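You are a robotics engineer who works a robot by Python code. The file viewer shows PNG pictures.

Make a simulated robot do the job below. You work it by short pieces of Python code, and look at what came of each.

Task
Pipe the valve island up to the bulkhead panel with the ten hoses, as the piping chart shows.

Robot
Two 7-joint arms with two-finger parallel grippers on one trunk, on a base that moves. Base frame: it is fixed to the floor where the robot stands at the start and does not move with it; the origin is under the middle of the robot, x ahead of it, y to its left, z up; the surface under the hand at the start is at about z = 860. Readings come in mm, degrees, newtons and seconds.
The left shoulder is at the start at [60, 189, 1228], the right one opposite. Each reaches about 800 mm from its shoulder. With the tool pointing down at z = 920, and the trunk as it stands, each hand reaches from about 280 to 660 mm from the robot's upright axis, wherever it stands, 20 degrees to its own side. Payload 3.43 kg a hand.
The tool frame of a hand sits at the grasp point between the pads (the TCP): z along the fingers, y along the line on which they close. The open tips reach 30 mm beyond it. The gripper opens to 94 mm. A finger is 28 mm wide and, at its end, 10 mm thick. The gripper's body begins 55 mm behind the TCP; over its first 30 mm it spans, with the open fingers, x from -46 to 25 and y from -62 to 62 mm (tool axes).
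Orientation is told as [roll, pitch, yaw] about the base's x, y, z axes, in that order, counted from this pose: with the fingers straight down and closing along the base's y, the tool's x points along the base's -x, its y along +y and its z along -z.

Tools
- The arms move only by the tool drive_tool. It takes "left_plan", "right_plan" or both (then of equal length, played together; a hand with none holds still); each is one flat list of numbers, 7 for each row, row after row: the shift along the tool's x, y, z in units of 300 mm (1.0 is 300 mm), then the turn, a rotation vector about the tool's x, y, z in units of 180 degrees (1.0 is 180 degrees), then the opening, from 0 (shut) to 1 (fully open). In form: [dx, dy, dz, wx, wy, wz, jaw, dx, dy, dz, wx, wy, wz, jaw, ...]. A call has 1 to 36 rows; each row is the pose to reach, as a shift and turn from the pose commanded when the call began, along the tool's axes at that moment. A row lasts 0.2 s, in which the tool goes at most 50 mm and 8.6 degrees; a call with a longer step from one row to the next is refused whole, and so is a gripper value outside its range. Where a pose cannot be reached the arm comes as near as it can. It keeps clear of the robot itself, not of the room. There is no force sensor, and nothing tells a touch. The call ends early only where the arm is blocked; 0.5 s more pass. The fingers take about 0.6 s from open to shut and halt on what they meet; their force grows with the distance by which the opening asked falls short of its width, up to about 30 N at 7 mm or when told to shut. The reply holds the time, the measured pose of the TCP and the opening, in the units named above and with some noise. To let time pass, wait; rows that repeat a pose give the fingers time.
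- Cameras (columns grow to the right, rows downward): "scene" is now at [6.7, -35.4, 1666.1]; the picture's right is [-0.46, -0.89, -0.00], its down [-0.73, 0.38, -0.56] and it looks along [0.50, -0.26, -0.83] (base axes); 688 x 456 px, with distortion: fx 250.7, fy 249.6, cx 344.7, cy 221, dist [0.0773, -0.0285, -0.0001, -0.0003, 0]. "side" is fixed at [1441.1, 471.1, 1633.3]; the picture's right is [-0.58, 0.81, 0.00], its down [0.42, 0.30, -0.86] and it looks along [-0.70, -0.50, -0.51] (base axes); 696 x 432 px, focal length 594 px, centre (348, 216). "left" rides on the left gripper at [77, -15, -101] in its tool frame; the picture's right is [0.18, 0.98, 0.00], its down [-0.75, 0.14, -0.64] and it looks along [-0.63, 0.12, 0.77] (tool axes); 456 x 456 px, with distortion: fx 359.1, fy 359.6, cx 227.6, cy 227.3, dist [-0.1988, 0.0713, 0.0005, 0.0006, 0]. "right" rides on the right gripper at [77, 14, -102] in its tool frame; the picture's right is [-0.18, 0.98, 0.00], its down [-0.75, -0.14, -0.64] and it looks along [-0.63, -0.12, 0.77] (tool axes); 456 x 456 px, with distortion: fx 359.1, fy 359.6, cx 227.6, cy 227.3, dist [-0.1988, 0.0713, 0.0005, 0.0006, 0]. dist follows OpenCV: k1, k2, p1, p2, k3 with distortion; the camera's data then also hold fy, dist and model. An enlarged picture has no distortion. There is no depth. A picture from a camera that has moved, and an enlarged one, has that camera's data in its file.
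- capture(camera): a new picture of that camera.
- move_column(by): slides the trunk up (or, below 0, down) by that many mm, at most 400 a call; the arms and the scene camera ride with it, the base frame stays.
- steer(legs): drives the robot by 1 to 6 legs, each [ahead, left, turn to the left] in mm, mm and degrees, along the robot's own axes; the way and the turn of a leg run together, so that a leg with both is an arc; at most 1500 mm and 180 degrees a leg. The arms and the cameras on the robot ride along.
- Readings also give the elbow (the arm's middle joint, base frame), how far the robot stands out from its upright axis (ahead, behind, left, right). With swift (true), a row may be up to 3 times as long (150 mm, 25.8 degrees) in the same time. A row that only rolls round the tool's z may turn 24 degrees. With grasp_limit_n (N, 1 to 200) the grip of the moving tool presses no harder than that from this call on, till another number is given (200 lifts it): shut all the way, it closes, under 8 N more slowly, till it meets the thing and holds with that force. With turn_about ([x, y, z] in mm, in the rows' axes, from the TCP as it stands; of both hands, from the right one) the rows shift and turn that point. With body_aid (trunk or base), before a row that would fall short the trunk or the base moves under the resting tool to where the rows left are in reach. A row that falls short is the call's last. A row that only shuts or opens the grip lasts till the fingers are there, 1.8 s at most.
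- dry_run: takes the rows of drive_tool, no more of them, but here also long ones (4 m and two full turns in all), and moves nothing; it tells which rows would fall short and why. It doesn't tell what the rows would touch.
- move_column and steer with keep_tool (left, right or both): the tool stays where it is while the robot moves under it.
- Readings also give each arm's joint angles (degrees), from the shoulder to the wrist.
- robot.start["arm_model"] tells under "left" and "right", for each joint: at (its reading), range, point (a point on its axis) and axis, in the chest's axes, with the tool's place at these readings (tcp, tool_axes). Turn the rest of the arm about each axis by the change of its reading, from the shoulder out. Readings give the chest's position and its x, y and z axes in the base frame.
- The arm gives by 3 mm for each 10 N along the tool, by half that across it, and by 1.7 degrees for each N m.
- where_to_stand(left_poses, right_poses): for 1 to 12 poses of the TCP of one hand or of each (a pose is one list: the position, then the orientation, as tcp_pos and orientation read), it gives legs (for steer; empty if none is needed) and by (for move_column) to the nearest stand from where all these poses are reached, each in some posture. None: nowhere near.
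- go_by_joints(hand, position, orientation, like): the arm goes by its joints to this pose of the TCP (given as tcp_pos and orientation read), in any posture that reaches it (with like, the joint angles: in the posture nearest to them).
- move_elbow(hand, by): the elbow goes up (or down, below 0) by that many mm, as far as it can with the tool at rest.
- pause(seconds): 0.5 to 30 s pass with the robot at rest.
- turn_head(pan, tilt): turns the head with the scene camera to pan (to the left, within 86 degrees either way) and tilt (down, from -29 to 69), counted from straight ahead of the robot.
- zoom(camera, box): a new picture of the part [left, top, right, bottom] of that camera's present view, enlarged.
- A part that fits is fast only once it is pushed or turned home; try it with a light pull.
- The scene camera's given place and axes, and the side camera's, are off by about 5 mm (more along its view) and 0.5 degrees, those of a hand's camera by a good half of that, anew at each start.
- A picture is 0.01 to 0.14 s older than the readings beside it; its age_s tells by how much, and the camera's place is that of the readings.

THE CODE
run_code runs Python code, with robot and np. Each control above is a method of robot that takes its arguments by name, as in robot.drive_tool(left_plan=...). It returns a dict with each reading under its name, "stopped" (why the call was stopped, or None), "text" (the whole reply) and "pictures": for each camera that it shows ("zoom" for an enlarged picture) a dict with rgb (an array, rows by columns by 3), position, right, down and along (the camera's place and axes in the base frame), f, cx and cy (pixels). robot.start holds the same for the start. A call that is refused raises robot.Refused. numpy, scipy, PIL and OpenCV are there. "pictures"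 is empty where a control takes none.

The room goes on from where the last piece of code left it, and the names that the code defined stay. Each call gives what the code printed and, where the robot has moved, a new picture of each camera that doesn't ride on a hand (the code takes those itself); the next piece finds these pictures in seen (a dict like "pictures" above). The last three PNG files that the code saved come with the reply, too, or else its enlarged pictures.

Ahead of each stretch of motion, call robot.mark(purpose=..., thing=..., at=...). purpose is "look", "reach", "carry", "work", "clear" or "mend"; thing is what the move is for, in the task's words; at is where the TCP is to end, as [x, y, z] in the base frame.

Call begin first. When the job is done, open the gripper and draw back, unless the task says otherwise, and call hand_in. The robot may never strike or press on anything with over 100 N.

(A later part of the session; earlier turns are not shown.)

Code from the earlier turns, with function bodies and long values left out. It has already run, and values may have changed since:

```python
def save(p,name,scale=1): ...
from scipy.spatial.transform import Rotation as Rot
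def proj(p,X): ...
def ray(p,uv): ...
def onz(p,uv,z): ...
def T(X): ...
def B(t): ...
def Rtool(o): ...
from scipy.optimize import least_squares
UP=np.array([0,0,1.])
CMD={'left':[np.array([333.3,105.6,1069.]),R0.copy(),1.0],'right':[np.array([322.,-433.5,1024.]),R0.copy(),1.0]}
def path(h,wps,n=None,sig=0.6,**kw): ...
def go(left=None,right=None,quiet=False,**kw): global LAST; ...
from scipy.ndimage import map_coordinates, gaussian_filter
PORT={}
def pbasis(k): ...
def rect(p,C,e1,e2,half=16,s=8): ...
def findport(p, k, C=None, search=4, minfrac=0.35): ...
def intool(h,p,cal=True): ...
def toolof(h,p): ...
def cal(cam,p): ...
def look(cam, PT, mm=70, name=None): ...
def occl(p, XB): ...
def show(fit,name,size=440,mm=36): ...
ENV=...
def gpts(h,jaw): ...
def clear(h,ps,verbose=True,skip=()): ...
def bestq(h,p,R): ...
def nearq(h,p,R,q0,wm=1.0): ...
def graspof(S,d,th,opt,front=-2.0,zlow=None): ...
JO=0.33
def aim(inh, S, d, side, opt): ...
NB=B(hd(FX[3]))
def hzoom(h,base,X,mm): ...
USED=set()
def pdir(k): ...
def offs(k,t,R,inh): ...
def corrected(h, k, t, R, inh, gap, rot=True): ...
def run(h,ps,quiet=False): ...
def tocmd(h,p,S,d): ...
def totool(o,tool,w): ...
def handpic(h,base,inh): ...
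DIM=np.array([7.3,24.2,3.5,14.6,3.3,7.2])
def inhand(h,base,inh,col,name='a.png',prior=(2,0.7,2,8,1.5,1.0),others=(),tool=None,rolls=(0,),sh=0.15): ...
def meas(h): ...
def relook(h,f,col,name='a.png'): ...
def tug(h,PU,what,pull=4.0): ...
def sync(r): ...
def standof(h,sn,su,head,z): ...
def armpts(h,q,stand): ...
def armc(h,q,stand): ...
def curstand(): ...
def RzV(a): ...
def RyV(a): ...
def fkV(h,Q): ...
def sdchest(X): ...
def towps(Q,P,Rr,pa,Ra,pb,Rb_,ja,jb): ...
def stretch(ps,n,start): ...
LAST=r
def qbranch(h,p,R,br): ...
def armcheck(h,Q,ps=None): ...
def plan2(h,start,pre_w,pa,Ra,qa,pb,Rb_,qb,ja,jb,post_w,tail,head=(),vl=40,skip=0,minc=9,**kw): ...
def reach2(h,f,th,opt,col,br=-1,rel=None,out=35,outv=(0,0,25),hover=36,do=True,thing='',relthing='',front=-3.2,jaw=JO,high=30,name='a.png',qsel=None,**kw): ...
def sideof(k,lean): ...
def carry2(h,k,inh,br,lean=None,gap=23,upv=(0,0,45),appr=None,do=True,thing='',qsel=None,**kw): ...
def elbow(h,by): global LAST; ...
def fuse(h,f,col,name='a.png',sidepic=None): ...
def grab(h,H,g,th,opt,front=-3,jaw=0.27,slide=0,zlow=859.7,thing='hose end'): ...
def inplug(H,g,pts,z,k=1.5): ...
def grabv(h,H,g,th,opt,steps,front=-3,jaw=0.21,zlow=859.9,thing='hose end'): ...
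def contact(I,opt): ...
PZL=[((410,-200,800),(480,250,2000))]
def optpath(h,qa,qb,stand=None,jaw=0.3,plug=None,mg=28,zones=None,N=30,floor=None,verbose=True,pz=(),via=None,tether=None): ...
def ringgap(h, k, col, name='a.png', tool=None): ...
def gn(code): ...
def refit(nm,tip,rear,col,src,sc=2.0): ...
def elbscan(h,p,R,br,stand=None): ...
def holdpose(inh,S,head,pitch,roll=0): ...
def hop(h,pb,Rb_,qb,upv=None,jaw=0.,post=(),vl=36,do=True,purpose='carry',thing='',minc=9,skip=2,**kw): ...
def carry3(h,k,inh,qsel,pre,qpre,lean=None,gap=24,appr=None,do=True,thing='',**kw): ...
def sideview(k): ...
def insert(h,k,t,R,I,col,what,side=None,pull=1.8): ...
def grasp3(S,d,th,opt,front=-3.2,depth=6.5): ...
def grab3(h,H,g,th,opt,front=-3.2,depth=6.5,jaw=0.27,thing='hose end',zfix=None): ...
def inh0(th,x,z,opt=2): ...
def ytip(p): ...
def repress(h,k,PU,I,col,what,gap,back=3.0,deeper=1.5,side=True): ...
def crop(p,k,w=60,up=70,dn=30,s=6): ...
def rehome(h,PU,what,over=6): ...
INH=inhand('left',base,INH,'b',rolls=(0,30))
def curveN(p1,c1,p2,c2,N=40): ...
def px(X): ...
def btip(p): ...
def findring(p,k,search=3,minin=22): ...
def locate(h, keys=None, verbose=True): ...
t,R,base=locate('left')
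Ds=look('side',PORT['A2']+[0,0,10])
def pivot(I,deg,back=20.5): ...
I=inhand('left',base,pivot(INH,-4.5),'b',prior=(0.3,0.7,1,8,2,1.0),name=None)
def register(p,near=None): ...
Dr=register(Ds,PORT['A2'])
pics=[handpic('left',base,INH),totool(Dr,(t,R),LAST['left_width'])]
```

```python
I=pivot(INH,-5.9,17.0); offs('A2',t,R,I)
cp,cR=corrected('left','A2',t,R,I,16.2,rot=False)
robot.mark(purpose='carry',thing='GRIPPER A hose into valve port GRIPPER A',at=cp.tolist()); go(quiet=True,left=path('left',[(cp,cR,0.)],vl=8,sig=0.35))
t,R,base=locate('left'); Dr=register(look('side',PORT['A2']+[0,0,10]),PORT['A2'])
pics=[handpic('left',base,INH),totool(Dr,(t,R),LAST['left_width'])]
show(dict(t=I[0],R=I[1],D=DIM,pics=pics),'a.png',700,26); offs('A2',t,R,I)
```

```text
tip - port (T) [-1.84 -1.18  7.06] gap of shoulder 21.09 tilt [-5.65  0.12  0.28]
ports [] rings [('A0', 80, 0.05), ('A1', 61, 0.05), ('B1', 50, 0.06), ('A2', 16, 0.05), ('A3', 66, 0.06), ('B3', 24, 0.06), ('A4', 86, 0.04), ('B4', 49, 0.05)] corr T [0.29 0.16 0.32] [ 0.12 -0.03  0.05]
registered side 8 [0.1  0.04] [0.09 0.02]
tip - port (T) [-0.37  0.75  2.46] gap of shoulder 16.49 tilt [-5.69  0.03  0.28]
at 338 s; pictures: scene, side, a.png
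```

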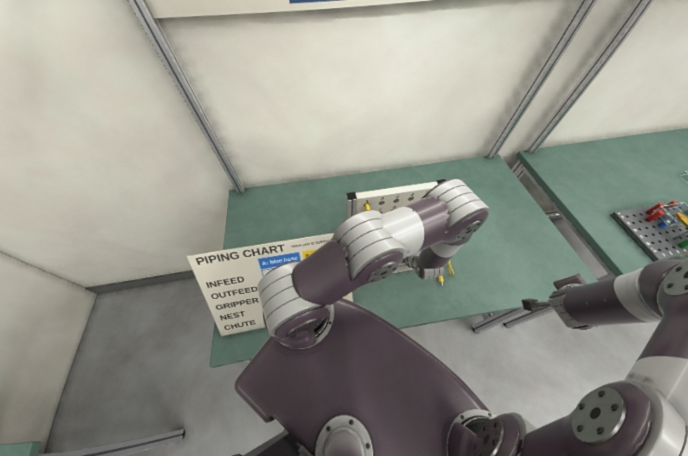

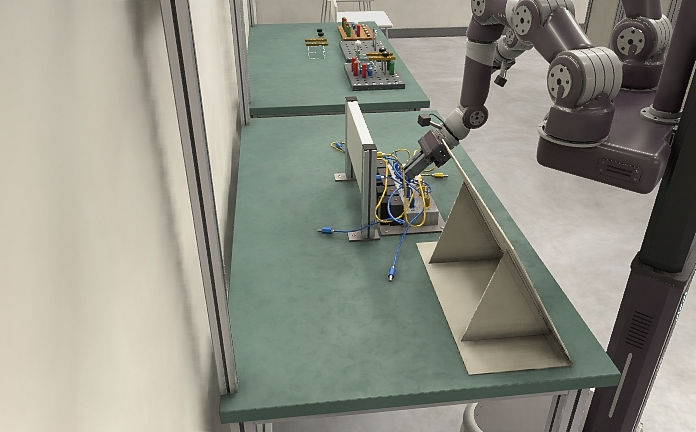

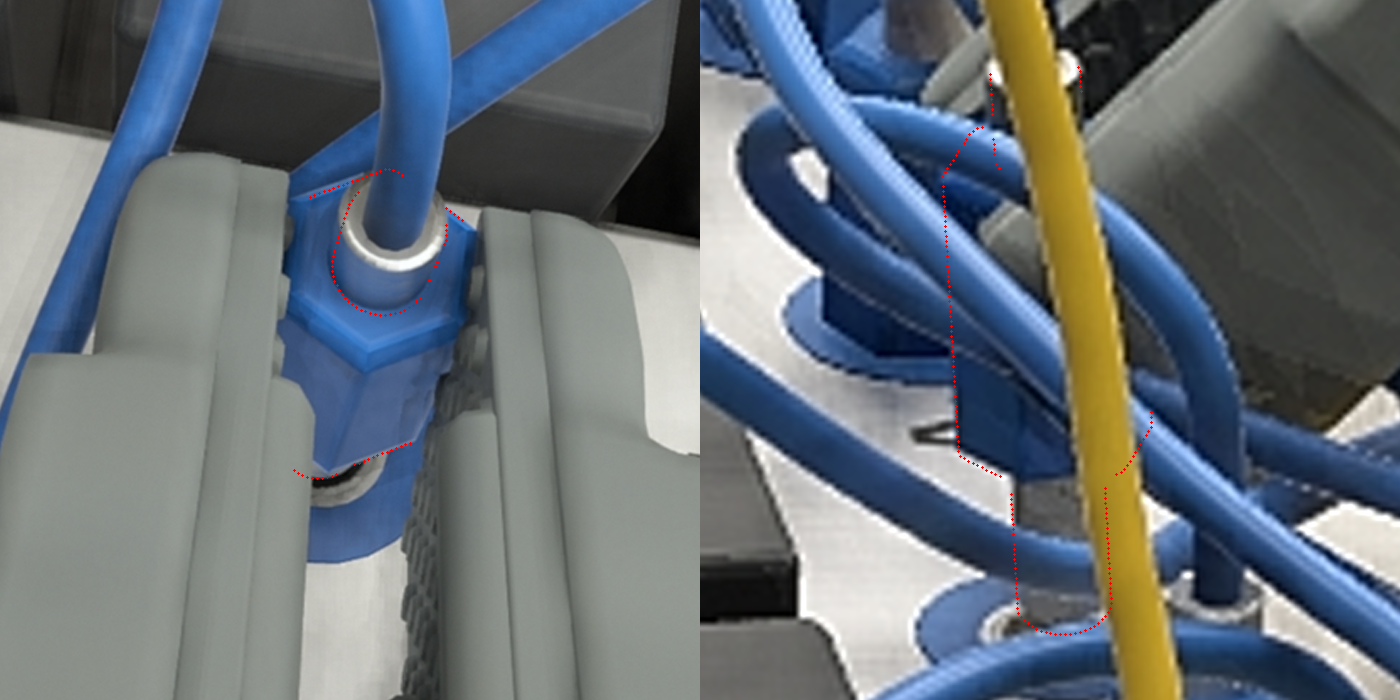

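```python
h='left'; k='A2'; a=pdir(k); e0=meas(h)-CMD[h][0]
cA,cR=corrected(h,k,t,R,I,14.1,rot=False); cA=cA+B([0.2,0,0])
Ib=pivot(I,5.7,17.0); cB,_=corrected(h,k,t,R,Ib,14.1,rot=False); print(T(cB-cA))
robot.mark(purpose='work',thing='push GRIPPER A hose into valve port GRIPPER A',at=(cB+a*14.1).tolist())
go(quiet=True,left=[(cA-a*1.2,cR,0.),(cA+a*1.0,cR,0.),(cA+a*2.8,cR,0.),((cA+cB)/2+a*4.2,cR,0.),(cB+a*6.1,cR,0.)])
lag=-(meas(h)-CMD[h][0]-e0)@a; print('halfway lag',lag,T(meas(h)-CMD[h][0]-e0))
if lag<4.0:
    go(quiet=True,left=[(cB+a*x_,cR,0.) for x_ in (9.6,13.1,16.6,20.1)]); print('home lag',-(meas(h)-CMD[h][0]-e0)@a); USED.add(k)
t,R,base=locate('left'); Dr=register(look('side',PORT['A2']+[0,0,10]),PORT['A2'])
I2=inhand('left',base,Ib,'b',prior=(0.3,0.7,1,8,3,1.0),name=None); offs(k,t,R,I2); contact(I2,2)
pics=[handpic('left',base,INH),totool(Dr,(t,R),LAST['left_width'])]
show(dict(t=I2[0],R=I2[1],D=DIM,pics=pics),'a.png',700,26)
PU=dict(c0=cB+a*14.1,cR=cR,a=a,e0=e0,k=k,t=t,R=R,I=I2)
```

```text
[-3.29 -0.02  0.15]
halfway lag 0.41048129330772554 [3.29 0.51 0.41]
home lag 5.110481293307657
ports [] rings [('A1', 64, 0.06), ('B1', 44, 0.09), ('A2', 17, 0.31), ('A3', 69, 0.05), ('B3', 32, 0.04), ('A4', 86, 0.04), ('B4', 53, 0.05)] corr T [ 0.11 -0.6  -0.39] [ 0.08 -0.03 -0.06]
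registered side 5 [0.07 0.04] [0.07 0.01]
in hand [-7.76  0.25 41.63] theta 41.4 yaw 0.0 tip [-18.26   0.26  50.89] sd [0.29 0.19 0.22 2.6  0.47 0.41] [51] rms 0.78 []
tip - port (T) [  0.21  -0.3  -14.69] gap of shoulder -0.60 tilt [-2.76 -0.38  0.07]
axis above low corner 5.5, low corner at -23.8, contact to -17.6, front corner -3.2
at 341 s; pictures: scene, side, a.png
```

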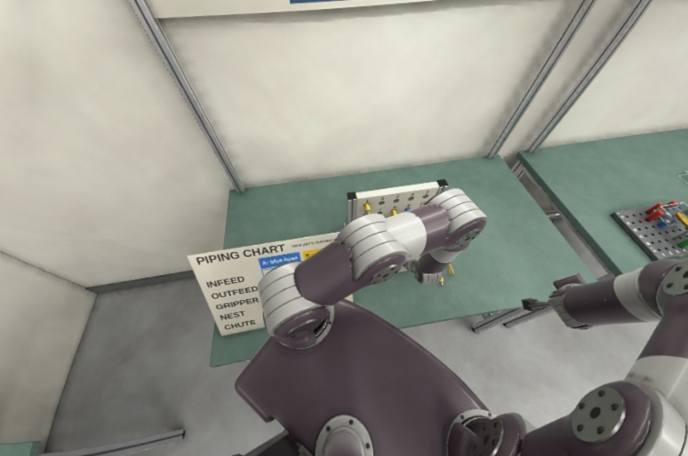

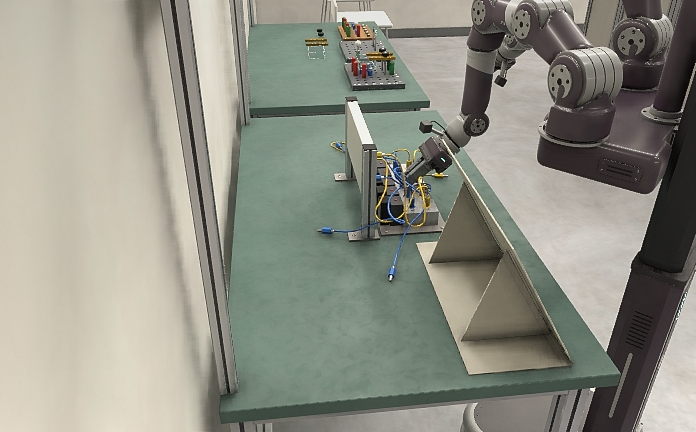

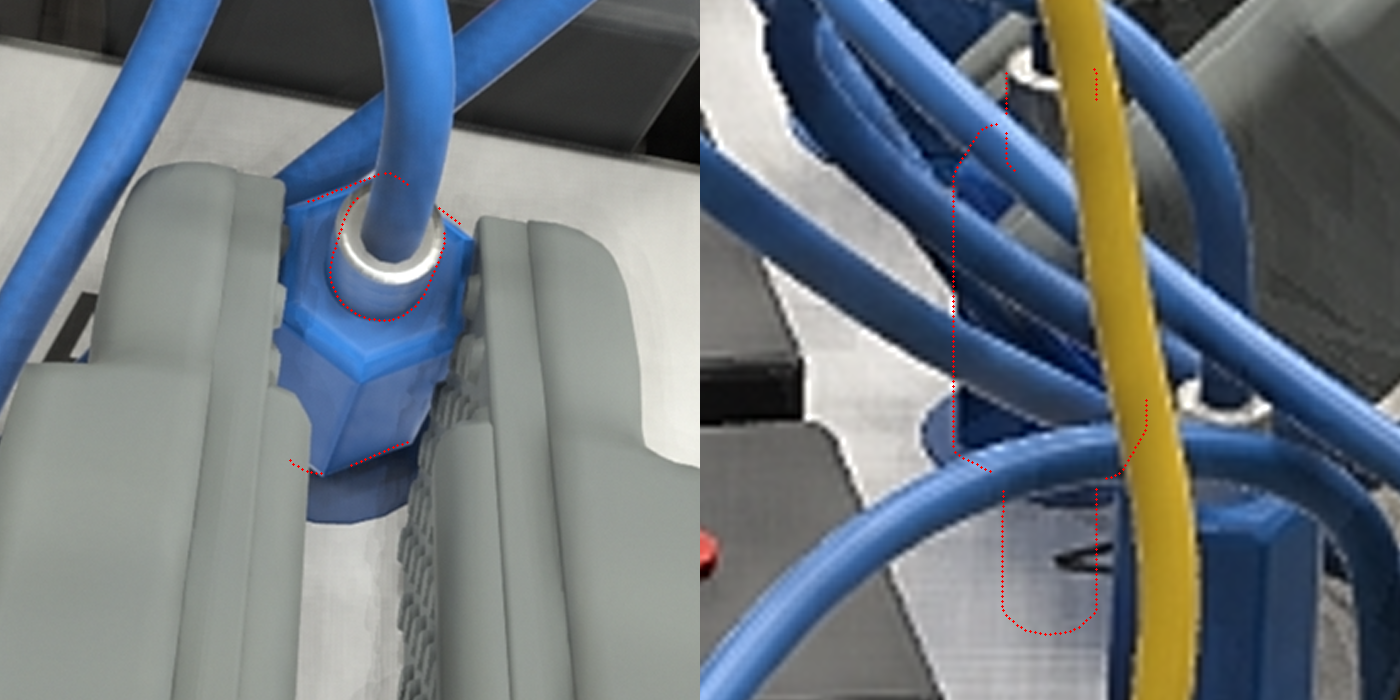

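```python
print(T(meas(h)-CMD[h][0]-e0))
PU=tug('left',PU,'GRIPPER A hose in its valve port',1.5)
Dp=look('side',[370,200,900],350); save(Dp,'b.png',2)
f=refit('Bd1',(663,780),(682,698),'b',Dp)
for th in (30,26,23):
    gp,gR=graspof(f['t'],f['R'][:,0],th,2,front=-4.5); print(th,bestq('left',gp,gR)); elbscan('left',gp,gR,-1); clear('left',[(gp+UP*z,gR,JO) for z in (3,40,80)])
```

```text
[0.95 0.78 5.11]
pull: moved out -0.28 lag 1.9
Bd1 shoulder T [413.59 366.66 865.41] head 70.8 pitch -1.9 roll 59.3 sd [1.32 0.75 0.66 2.86 0.43 0.62] sh [[0.0, -0.0]] [144] rms 0.43
30 [(17, [22, 36, 76, 54, -64, 34, 154]), (50, [22, 53, 41, 84, 98, -30, -4])]
{15: (11, 19), 30: (11, 33), 45: (7, 47), 60: (-2, 29), 75: (-11, 14), 90: (-20, 2)}
clearance<25: {('table', 'tip'): (3.5, 0), ('coils', 'cam'): (22.8, 0), ('panel', 'cam'): (23.3, 2), ('panel', 'wrist'): (12.7, 0), ('chart', 'body'): (1.9, 0), ('chart', 'wrist'): (14.1, 0)}
26 [(19, [24, 35, 76, 55, -62, 30, 151]), (50, [24, 52, 41, 86, 96, -26, -5])]
{15: (15, 18), 30: (15, 32), 45: (13, 47), 60: (3, 29), 75: (-6, 14), 90: (-16, 2)}
clearance<25: {('table', 'tip'): (3.5, 0), ('panel', 'cam'): (21.8, 0), ('panel', 'wrist'): (16.5, 0), ('chart', 'body'): (4.7, 0), ('chart', 'wrist'): (19.6, 0)}
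23 [(20, [26, 36, 71, 61, -64, 26, 151]), (49, [26, 51, 40, 87, 94, -23, -5])]
{0: (19, 17), 15: (19, 31), 30: (19, 41), 45: (17, 48), 60: (7, 30), 75: (-3, 15), 90: (-12, 2)}
clearance<25: {('table', 'tip'): (3.5, 0), ('panel', 'cam'): (21.1, 0), ('panel', 'wrist'): (21.3, 0), ('chart', 'body'): (6.8, 0), ('chart', 'wrist'): (23.8, 0)}
at 342 s; pictures: scene, side, b.png
```

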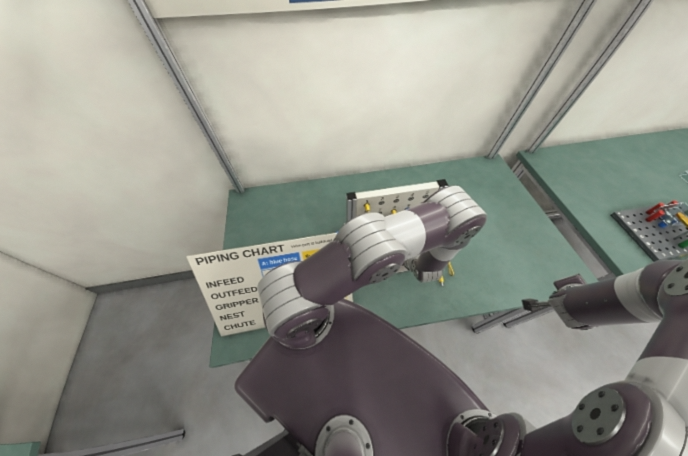

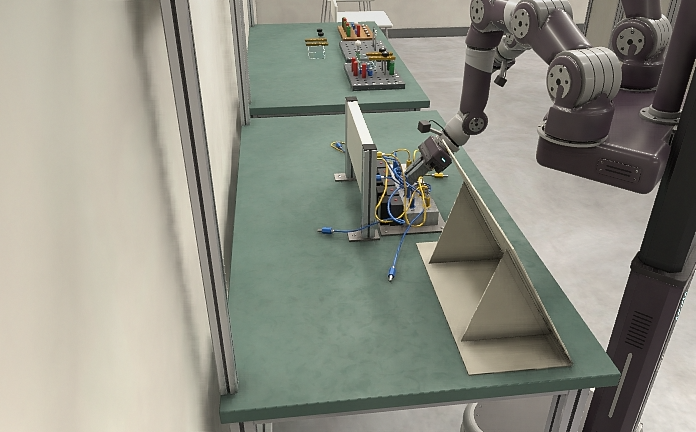

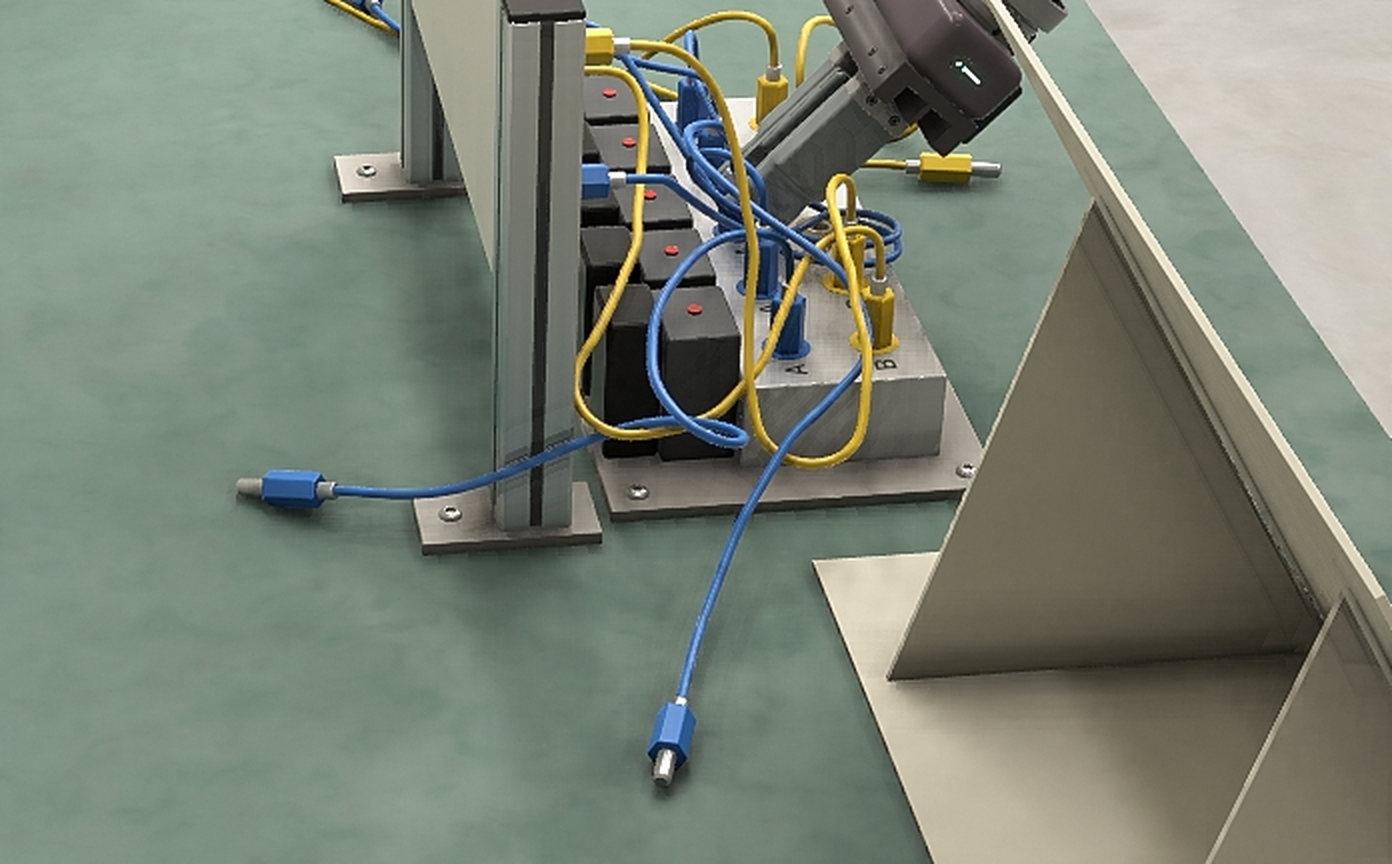

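```python
Gs=look('side',[320,330,960],300); save(Gs,'a.png',2)
P0=T(onz(Dp,np.array((889,680))/2,862)); print('gusset foot',P0,'plate corner',T(onz(Dp,np.array((813,561))/2,861)))
def onu(p,uv,u):
    o=T(p['position']); v=T(ray(p,uv)); return o+v*(u-o[1])/v[1]
print([onu(Dp,np.array(x)/2,P0[1]).round().tolist() for x in ((889,680),(985,452),(1093,200))])
gp,gR=graspof(f['t'],f['R'][:,0],24,2,front=-4.5); G=gpts('left',0.3); X=T(G[:,:3]@gR.T+gp); dd=ENV['chart'](X)-G[:,3]
for i in np.argsort(dd)[:6]: print(G[i],X[i].round(),dd[i].round(1))
```

```text
gusset foot [319.24 324.81 862.  ] plate corner [329.58 239.08 861.  ]
[[319.0, 325.0, 862.0], [290.0, 325.0, 962.0], [260.0, 325.0, 1065.0]]
[ 25.  62. -95.   0.   1.] [325. 301. 970.] 5.7
[ 25.  62. -55.   0.   1.] [331. 317. 934.] 5.9
[   0.    0. -205.   50.    3.] [ 377.  260. 1081.] 21.9
[-25.  62. -95.   0.   1.] [340. 345. 990.] 23.4
[-25.  62. -55.   0.   1.] [346. 360. 954.] 23.6
[   0.    0. -160.   42.    3.] [ 383.  278. 1040.] 30.2
at 342 s; pictures: a.png
```

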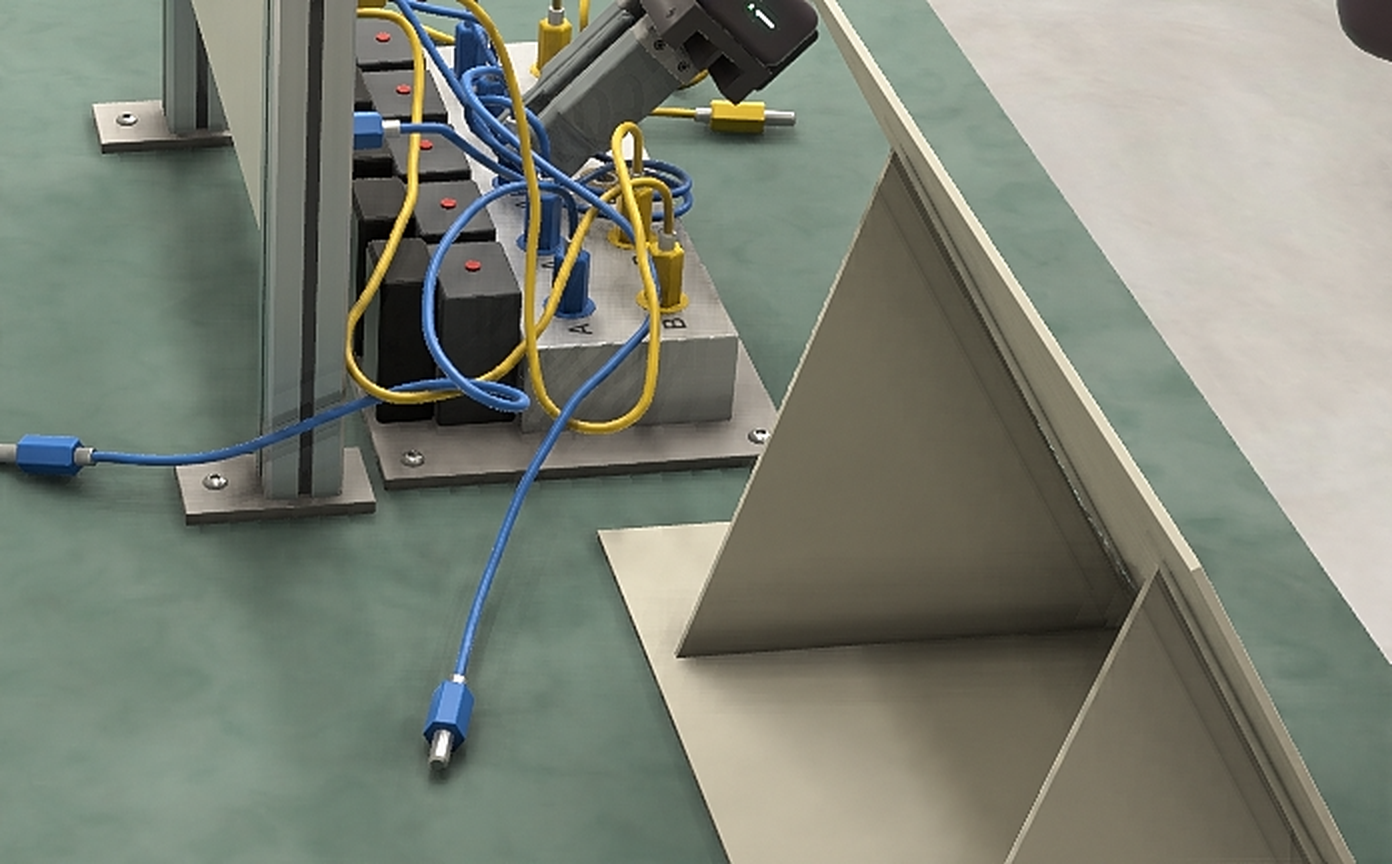

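```python
def sdchart(X):
    poly=np.array([(136,860),(326,860),(297,1130),(286,1130)],float); e=np.roll(poly,-1,0)-poly; nr=np.stack([e[:,1],-e[:,0]],1); nr/=np.linalg.norm(nr,axis=1)[:,None]
    a=((X[:,None,[0,2]]-poly)*nr).sum(2).max(1); b=np.maximum(237-X[:,1],X[:,1]-657); q=np.stack([a,b],1)
    return np.linalg.norm(np.maximum(q,0),axis=1)+np.minimum(q.max(1),0)
ENV['chart']=sdchart
def reach3(h,f,th,opt,col,br=-1,rel=None,out=35,outv=(0,0,25),hover=36,slide=0,do=True,thing='',relthing='',front=-3.2,jaw=JO,high=30,name='a.png',qsel=None,look_=True,**kw):
    gp,gR=graspof(f['t'],f['R'][:,0],th,opt,front=front); dh=f['R'][:,0]*[1,1,0]; dh/=np.linalg.norm(dh); pre=gp+UP*hover+dh*slide; pb=pre+UP*high
    if rel is not None:
        c0,cR=rel; head=[(c0,cR,0.),(c0,cR,0.25)]; pa=c0-cR[:,2]*out+B(outv); w=[(c0-cR[:,2]*out*0.8+B(outv)*0.15,cR,0.25),(pa,cR,0.28)]; st_=head[-1]
    else:
        head=[]; pa,cR,j_=CMD[h]; w=[]; st_=tuple(CMD[h])
    qa,m=nearq(h,pa,cR,LAST[h+'_joint angles'],wm=0.1); qb=qbranch(h,pb,gR,br) if qsel is None else nearq(h,pb,gR,qsel)[0]
    ps,ok,Q=plan2(h,st_,w,pa,cR,qa,pb,gR,qb,(w[-1][2] if w else st_[2]),jaw,[(pre,gR,jaw,0.7)],[(gp,gR,jaw)],head,skip=3 if head else 0,**kw)
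    if not(do and ok): return None
    if head:
        robot.mark(purpose='clear',thing=relthing,at=pa.tolist()); go(quiet=True,**{h:head})
    robot.mark(purpose='reach',thing=thing,at=gp.tolist()); r=run(h,ps); print('arm clearance',armc(h,r[h+'_joint angles'],curstand()))
    if r['stopped']: return None
    return relook(h,f,col,name) if look_ else True
reach3('left',f,24,2,'b',br=1,rel=PU['rel'],out=40,outv=(0,0,55),slide=35,front=-4.5,via=[(0.6,(375,240,1150),(0.1,0.1,0.05))],do=False)
reach3('left',f,24,2,'b',br=-1,rel=PU['rel'],out=40,outv=(0,0,55),slide=35,front=-4.5,via=[(0.6,(375,240,1150),(0.1,0.1,0.05))],do=False)
```

```text
cost 717 {'panel': (23, 24), 'chart': (24, 24), 'zone0': (21, 0), 'arm': (20, 30)} limits 11.0
 qa [-35.  46.  18. 109. -94.  44.  -8.] qb [ 32.  23.  69.  72. -62.  27. 143.] 39 {('panel', 'body'): (24.5, 28), ('chart', 'cam'): (24.5, 28)} 
  every row is in reach
[[291.0, 39.0, 950.0], [273.0, 44.0, 1028.0], [284.0, 67.0, 1048.0], [295.0, 87.0, 1064.0], [310.0, 104.0, 1078.0], [328.0, 120.0, 1090.0], [347.0, 140.0, 1100.0], [361.0, 168.0, 1108.0], [369.0, 203.0, 1110.0], [374.0, 242.0, 1105.0], [382.0, 283.0, 1086.0], [400.0, 328.0, 1038.0], [415.0, 371.0, 950.0]]
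  cost 784 {'zone0': (21, 0)} limits 11.0
 qa [-35.  46.  18. 109. -94.  44.  -8.] qb [ 32.  36.  45.  91. 102. -24. -20.] 40 {('chart', 'cam'): (23.3, 28)} 
  every row is in reach
[[291.0, 39.0, 950.0], [276.0, 47.0, 1030.0], [294.0, 75.0, 1054.0], [309.0, 101.0, 1071.0], [324.0, 126.0, 1083.0], [341.0, 154.0, 1094.0], [356.0, 186.0, 1105.0], [369.0, 217.0, 1115.0], [382.0, 247.0, 1123.0], [402.0, 275.0, 1120.0], [428.0, 304.0, 1098.0], [443.0, 336.0, 1047.0], [425.0, 365.0, 976.0], [416.0, 372.0, 929.0]]
at 342 s; pictures: scene, side
```

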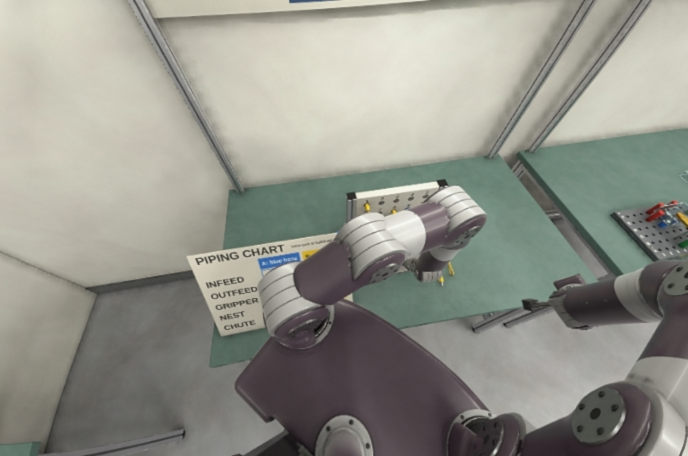

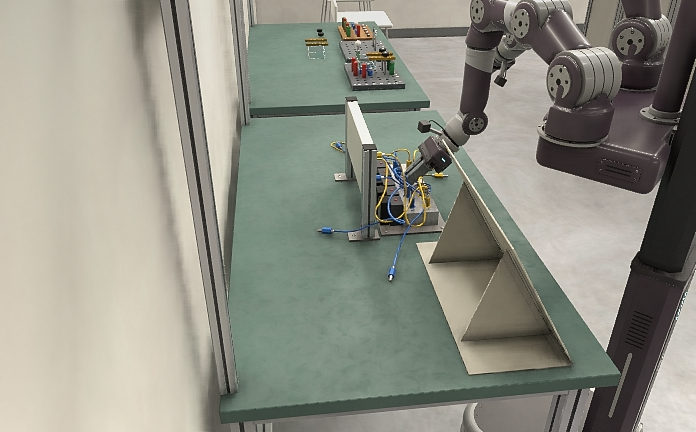

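```python
H,g=reach3('left',f,24,2,'b',br=-1,rel=PU['rel'],out=40,outv=(0,0,55),slide=35,front=-4.5,via=[(0.6,(375,240,1150),(0.1,0.1,0.05))],thing='free end of the GRIPPER A hose',relthing='GRIPPER A hose at its valve port')
H,g=fuse('left',g,'b','b.png',sidepic=f['pics'][0])
Sv=look('scene',[305,60,930],200); save(Sv,'c.png',2)
```

```text
cost 784 {'zone0': (21, 0)} limits 11.0
 qa [-35.  46.  18. 109. -94.  44.  -8.] qb [ 32.  36.  45.  91. 102. -24. -20.] 40 {('chart', 'cam'): (23.3, 28)} 
  every row is in reach
[[291.0, 39.0, 950.0], [276.0, 47.0, 1030.0], [294.0, 75.0, 1054.0], [309.0, 101.0, 1071.0], [324.0, 126.0, 1083.0], [341.0, 154.0, 1094.0], [356.0, 186.0, 1105.0], [369.0, 217.0, 1115.0], [382.0, 247.0, 1123.0], [402.0, 275.0, 1120.0], [428.0, 304.0, 1098.0], [443.0, 336.0, 1047.0], [425.0, 365.0, 976.0], [416.0, 372.0, 929.0]]
left T [ 361.1   197.15 1107.3 ] err(T) [ 0.66  0.6  -1.03] rot [-0.04 -0.28  0.  ] w 28.1 q [10.1, 26.0, 7.9, 125.6, -26.4, 15.5, 5.1] t 352.1
left T [416.45 371.72 928.9 ] err(T) [ 0.94 -0.48 -0.58] rot [ 0.22  0.02 -0.16] w 30.9 q [31.5, 57.5, 18.4, 104.8, 83.0, -24.1, 1.4] t 356.6
arm clearance 37
shoulder T [412.97 367.37 864.54] head 70.7 pitch -3.3 roll 59.2 sd [0.51 0.55 0.06 2.26 0.2  0.48] sh [[-0.0, -0.0]] [188] rms 0.59
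shoulder T [412.94 367.17 864.85] head 70.7 pitch -3.1 roll 59.1 sd [0.36 0.34 0.16 1.79 0.21 0.33] sh [[-0.0, 0.0], [0.7, 0.7]] [190, 148] rms 0.51
at 357 s; pictures: scene, side, a.png, b.png, c.png
```

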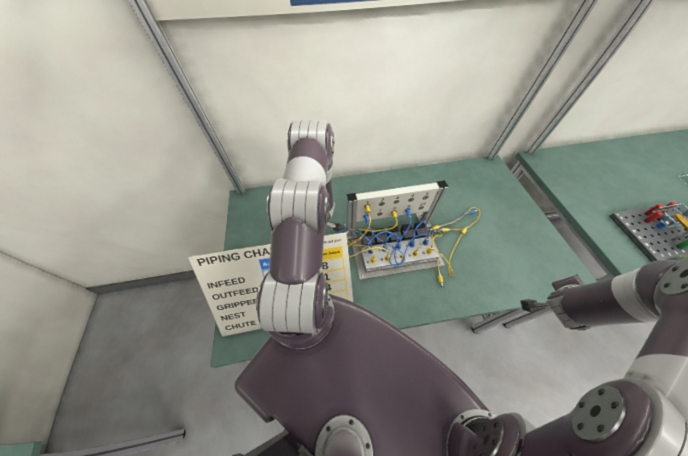

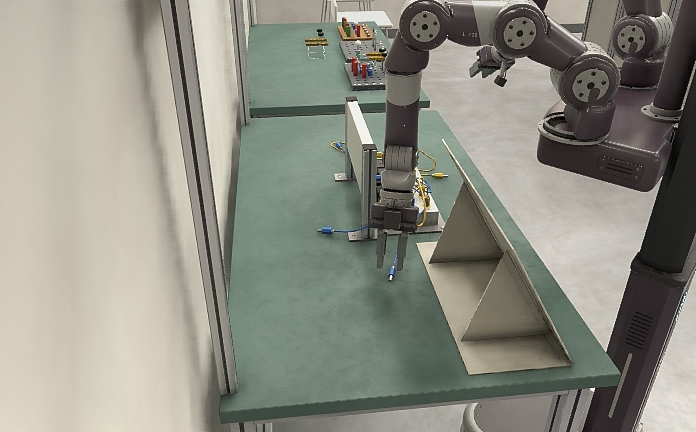

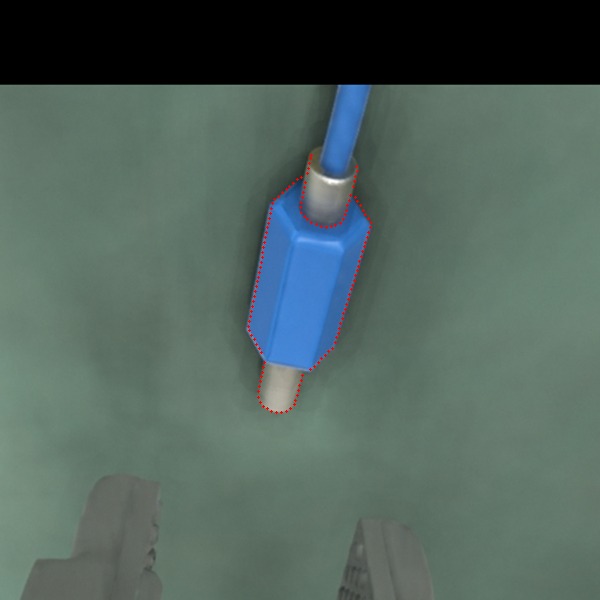

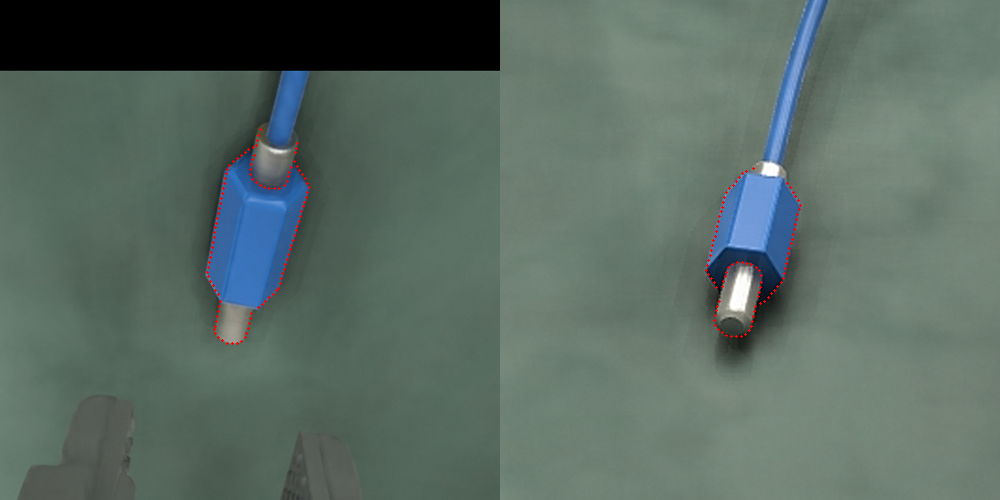

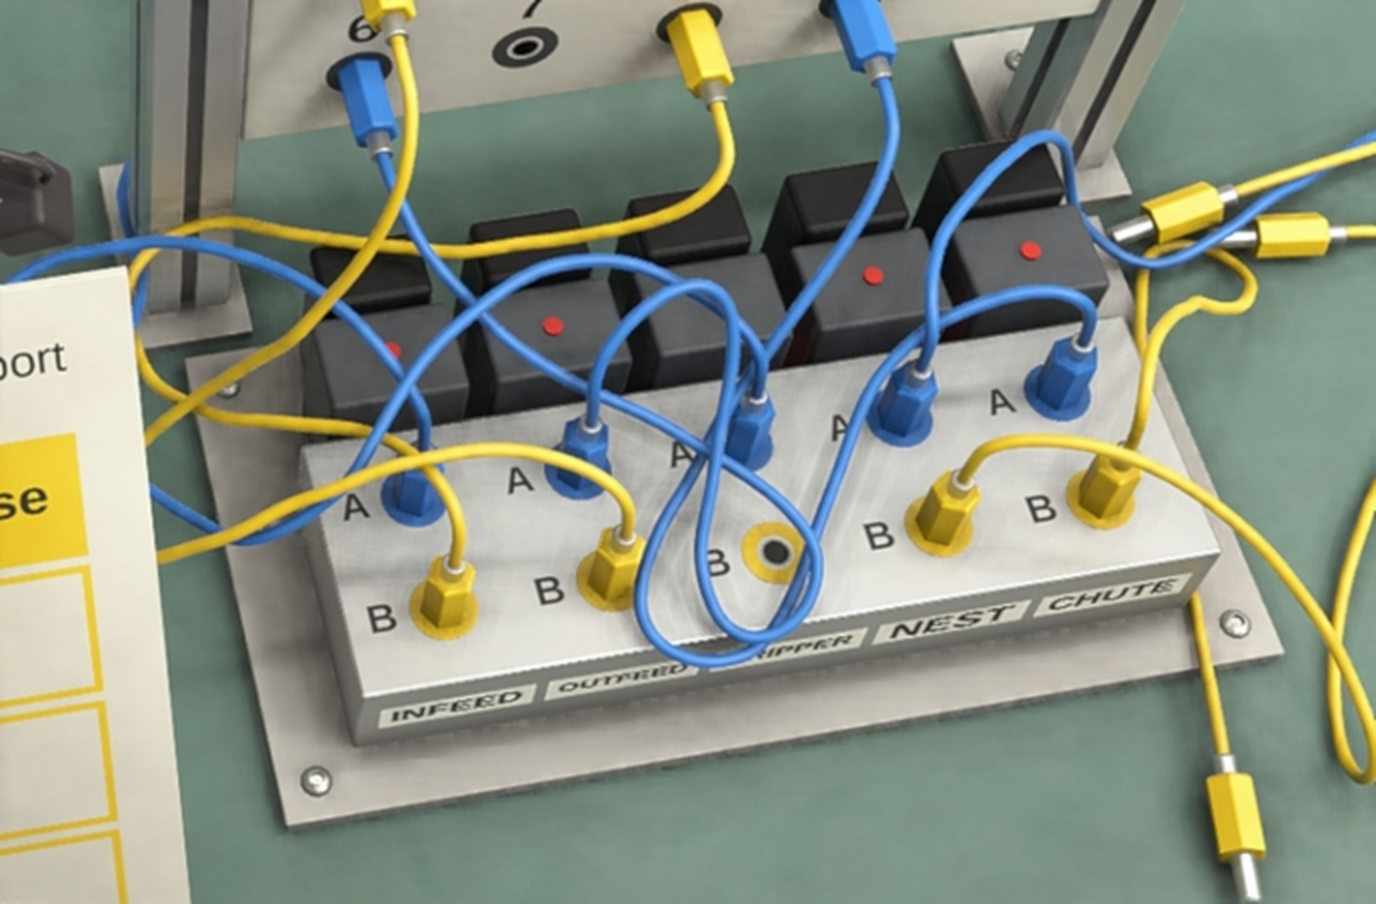

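```python
INH=grabv('left',H,g,24,2,[(32,0,12,0.9),(20,0,3,0.7)],front=-4.3,jaw=0.27,zlow=859.9,thing='free end of the GRIPPER A hose')
base=robot.capture(camera='left')['pictures']['left']; Ds=look('side',T(g['t']))
INH=inhand('left',base,INH,'b',rolls=(0,20,40),others=[Ds],tool=toolof(h,base),sh=1.5); contact(INH,2); print(armc('left',LAST['left_joint angles'],curstand()))
tp,tR=aim(INH,B(PORT[10]),NB,sideof(10,0),0); clear('left',[(tp,tR,0.13)]); print(bestq('left',tp,tR))
Dp=look('side',[370,250,930],260); save(Dp,'b.png',2)
```

```text
6 every row is in reach
left T [403.97 339.26 893.9 ] err(T) [ 1.37 -0.4   1.02] rot [ 0.44 -0.25 -0.13] w 13.8 q [25.1, 63.4, 19.9, 99.5, 84.5, -24.6, 6.7] t 358.2
in hand [-13.03  -0.03  35.8 ] theta 25.0 yaw 0.2 tip [-25.72   0.02  41.72] sd [0.85 0.4  0.5  2.09 0.53 0.42] [55, 97] rms 0.81 [[0.7, 0.2]]
axis above low corner 6.0, low corner at -26.7, contact to -13.7, front corner -1.8
19
clearance<25: {('panel', 'tip'): (1.0, 0), ('panel', 'body'): (7.6, 0)}
[(20, [-16, 59, 15, 66, -41, 34, 94]), (24, [-16, 59, 15, 66, 139, -34, -86])]
at 359 s; pictures: scene, side, a.png, b.png
```

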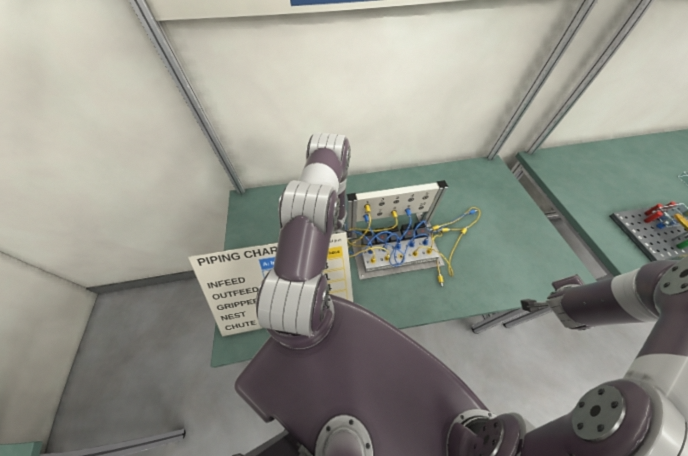

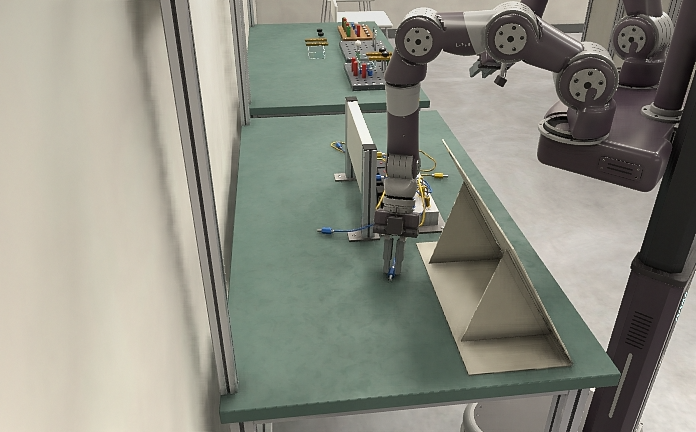

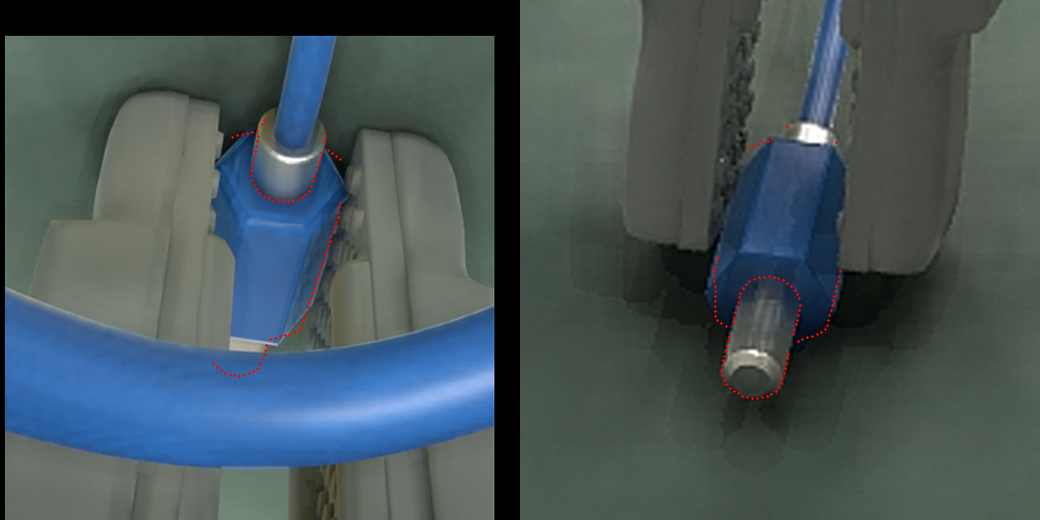

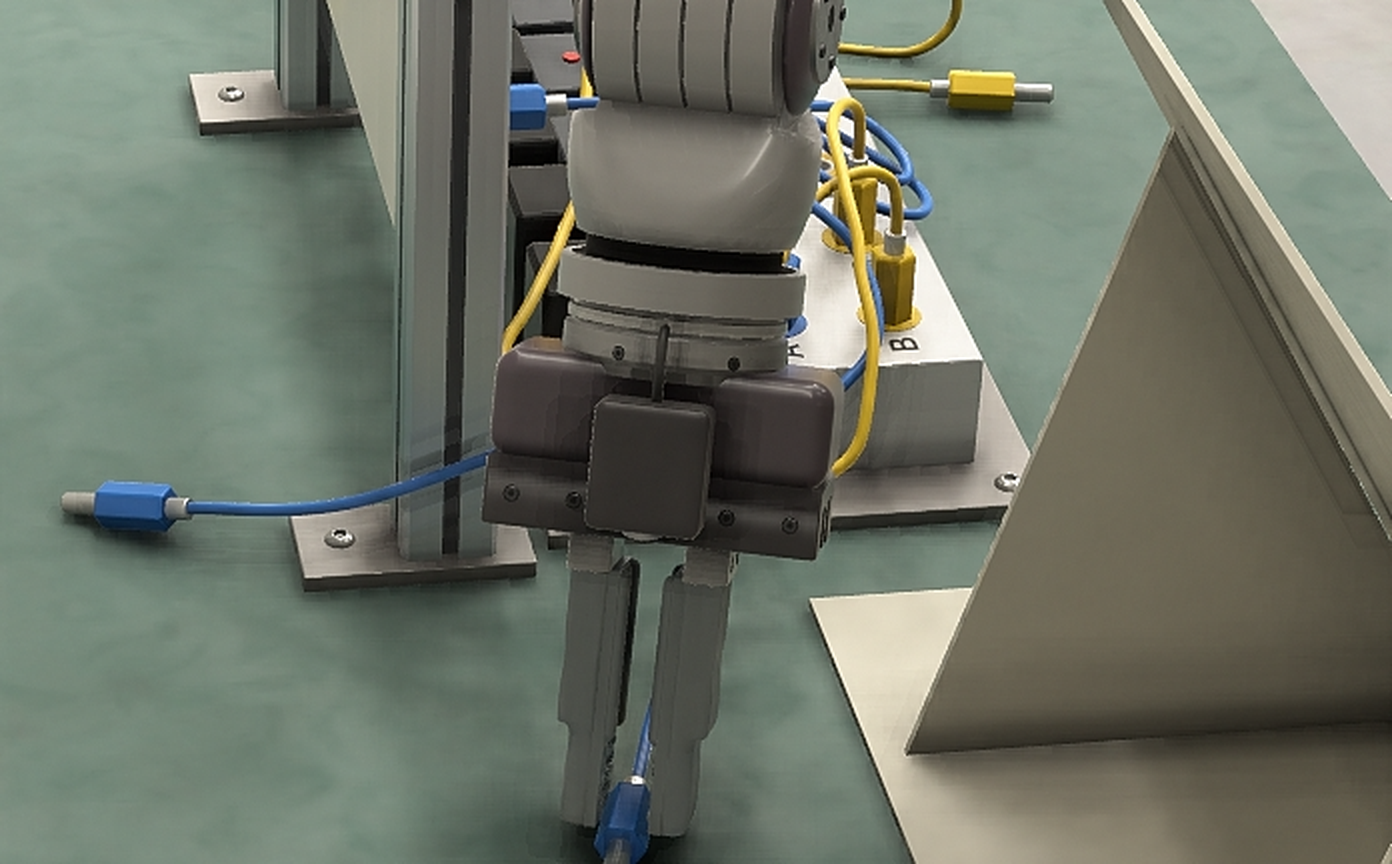

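```python
S,d=tocmd('left',H,g['t'],g['R'][:,0]) if False else (g['t'],g['R'][:,0])
tl=toolof('left',base); I0=(tl[1].T@(g['t']+UP*0.8-tl[0]),tl[1].T@g['R']); print(I0[0]); contact(I0,2)
I=inhand('left',base,I0,'b',rolls=(0,),others=[Ds],tool=tl,sh=1.5); contact(I,2)
```

```text
[-15.88   0.63  36.38]
axis above low corner 8.1, low corner at -29.2, contact to -13.7, front corner -4.9
in hand [-13.63  -0.08  36.65] theta 24.8 yaw -0.2 tip [-26.34  -0.13  42.52] sd [0.76 0.57 0.2  2.12 0.31 0.52] [55, 104] rms 0.79 [[0.5, 0.8]]
axis above low corner 5.4, low corner at -27.6, contact to -15.9, front corner -2.7
at 359 s; pictures: a.png
```

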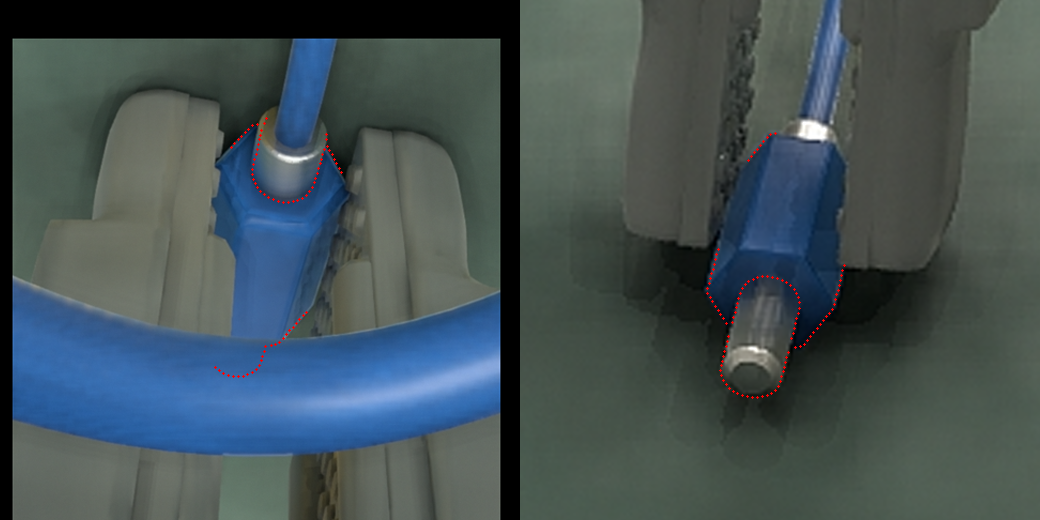

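```python
INH=I
kw=dict(lean=0,gap=24,upv=(0,0,75),appr=[(-22,8,60),(-13,2,8)],pz=PZL,via=[(0.38,(375,235,1140),(0.1,0.1,0.05)),(0.68,(365,100,1130),(0.1,0.05,0.05))],tether=(PORT['A2']+[0,0,50],375),minc=6)
r_=carry2('left',10,INH,-1,do=False,**kw)
r_=carry2('left',10,INH,1,do=False,**kw)
```

```text
to [(21, [-18, 56, 18, 68, -42, 34, 99]), (26, [-18, 56, 18, 68, 138, -34, -81])]
  cost 214 {'panel': (23, 0), 'chart': (18, 0), 'arm': (18, 0)} limits 23.0
 qa [ 25.  49.  19. 109.  95. -24.  -5.] qb [-20.  46.  17.  77. 140. -36. -82.] 23 {('panel', 'cam'): (23.3, 0), ('chart', 'body'): (17.9, 0)} 
  every row is in reach
[[403.0, 340.0, 902.0], [406.0, 333.0, 997.0], [398.0, 295.0, 1090.0], [369.0, 209.0, 1126.0], [350.0, 113.0, 1111.0], [348.0, 16.0, 1091.0], [354.0, -58.0, 1061.0], [372.0, -65.0, 1018.0]]
to [(21, [-18, 56, 18, 68, -42, 34, 99]), (26, [-18, 56, 18, 68, 138, -34, -81])]
  cost 282 {'panel': (23, 0), 'chart': (18, 0), 'arm': (18, 0)} limits 16.0
 qa [ 25.  49.  19. 109.  95. -24.  -5.] qb [-20.  46.  17.  77. -40.  36.  98.] 24 {('panel', 'cam'): (23.2, 0), ('chart', 'body'): (17.6, 0)} 
  every row is in reach
[[403.0, 340.0, 902.0], [409.0, 333.0, 987.0], [412.0, 297.0, 1065.0], [378.0, 233.0, 1126.0], [357.0, 142.0, 1136.0], [354.0, 45.0, 1104.0], [352.0, -46.0, 1075.0], [364.0, -64.0, 1025.0]]
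at 359 s; pictures: scene, side
```

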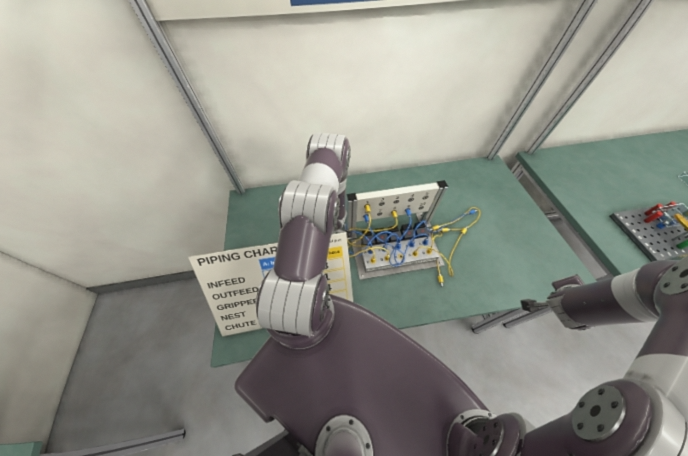

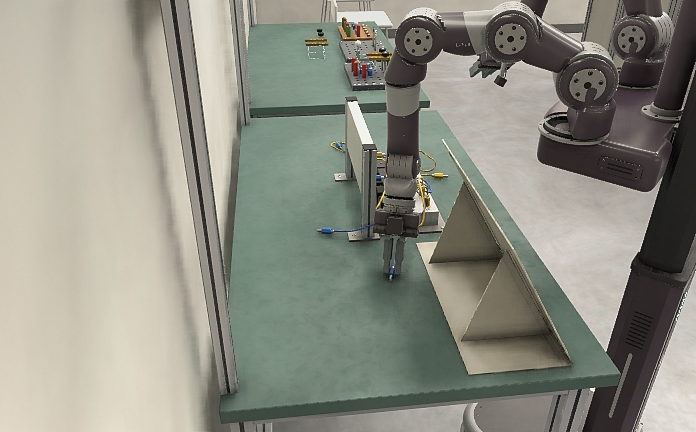

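```python
ok=carry2('left',10,INH,-1,thing='GRIPPER A hose to bulkhead port 10',**kw)
if ok is True:
    t,R,base=locate('left')
    I=inhand('left',base,INH,'b',rolls=(0,15,30,45)); offs(10,t,R,I); contact(I,2)
    Dp=look('side',[370,60,950],300); save(Dp,'b.png',2)
    b=robot.capture(camera='left')['pictures']['left']; save(b,'c.png',2)
```

```text
to [(21, [-18, 56, 18, 68, -42, 34, 99]), (26, [-18, 56, 18, 68, 138, -34, -81])]
  cost 214 {'panel': (23, 0), 'chart': (18, 0), 'arm': (18, 0)} limits 23.0
 qa [ 25.  49.  19. 109.  95. -24.  -5.] qb [-20.  46.  17.  77. 140. -36. -82.] 23 {('panel', 'cam'): (23.3, 0), ('chart', 'body'): (17.9, 0)} 
  every row is in reach
[[403.0, 340.0, 902.0], [406.0, 333.0, 997.0], [398.0, 295.0, 1090.0], [369.0, 209.0, 1126.0], [350.0, 113.0, 1111.0], [348.0, 16.0, 1091.0], [354.0, -58.0, 1061.0], [372.0, -65.0, 1018.0]]
left T [ 373.47  -65.9  1015.6 ] err(T) [-0.1  -0.5  -0.84] rot [0.19 0.06 0.2 ] w 13.8 q [-18.3, 67.5, -6.5, 83.8, 134.9, -31.9, -78.1] t 364.5
ports [(10, 0.5)] rings [(8, 58, 0.05), (9, 46, 0.04)] corr T [ 0.37 -0.16  0.67] [-0.02 -0.01 -0.03]
in hand [-14.32   0.32  37.65] theta 24.7 yaw 0.4 tip [-27.04   0.42  43.51] sd [1.01 0.6  0.24 2.86 0.24 0.4 ] [64] rms 0.59 []
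tip - port (T) [-8.37  1.01 -1.33] gap of shoulder 22.47 tilt [-0.01  0.8  -0.05]
axis above low corner 4.8, low corner at -28.7, contact to -18.3, front corner -3.8
at 364 s; pictures: scene, side, a.png, b.png, c.png
```

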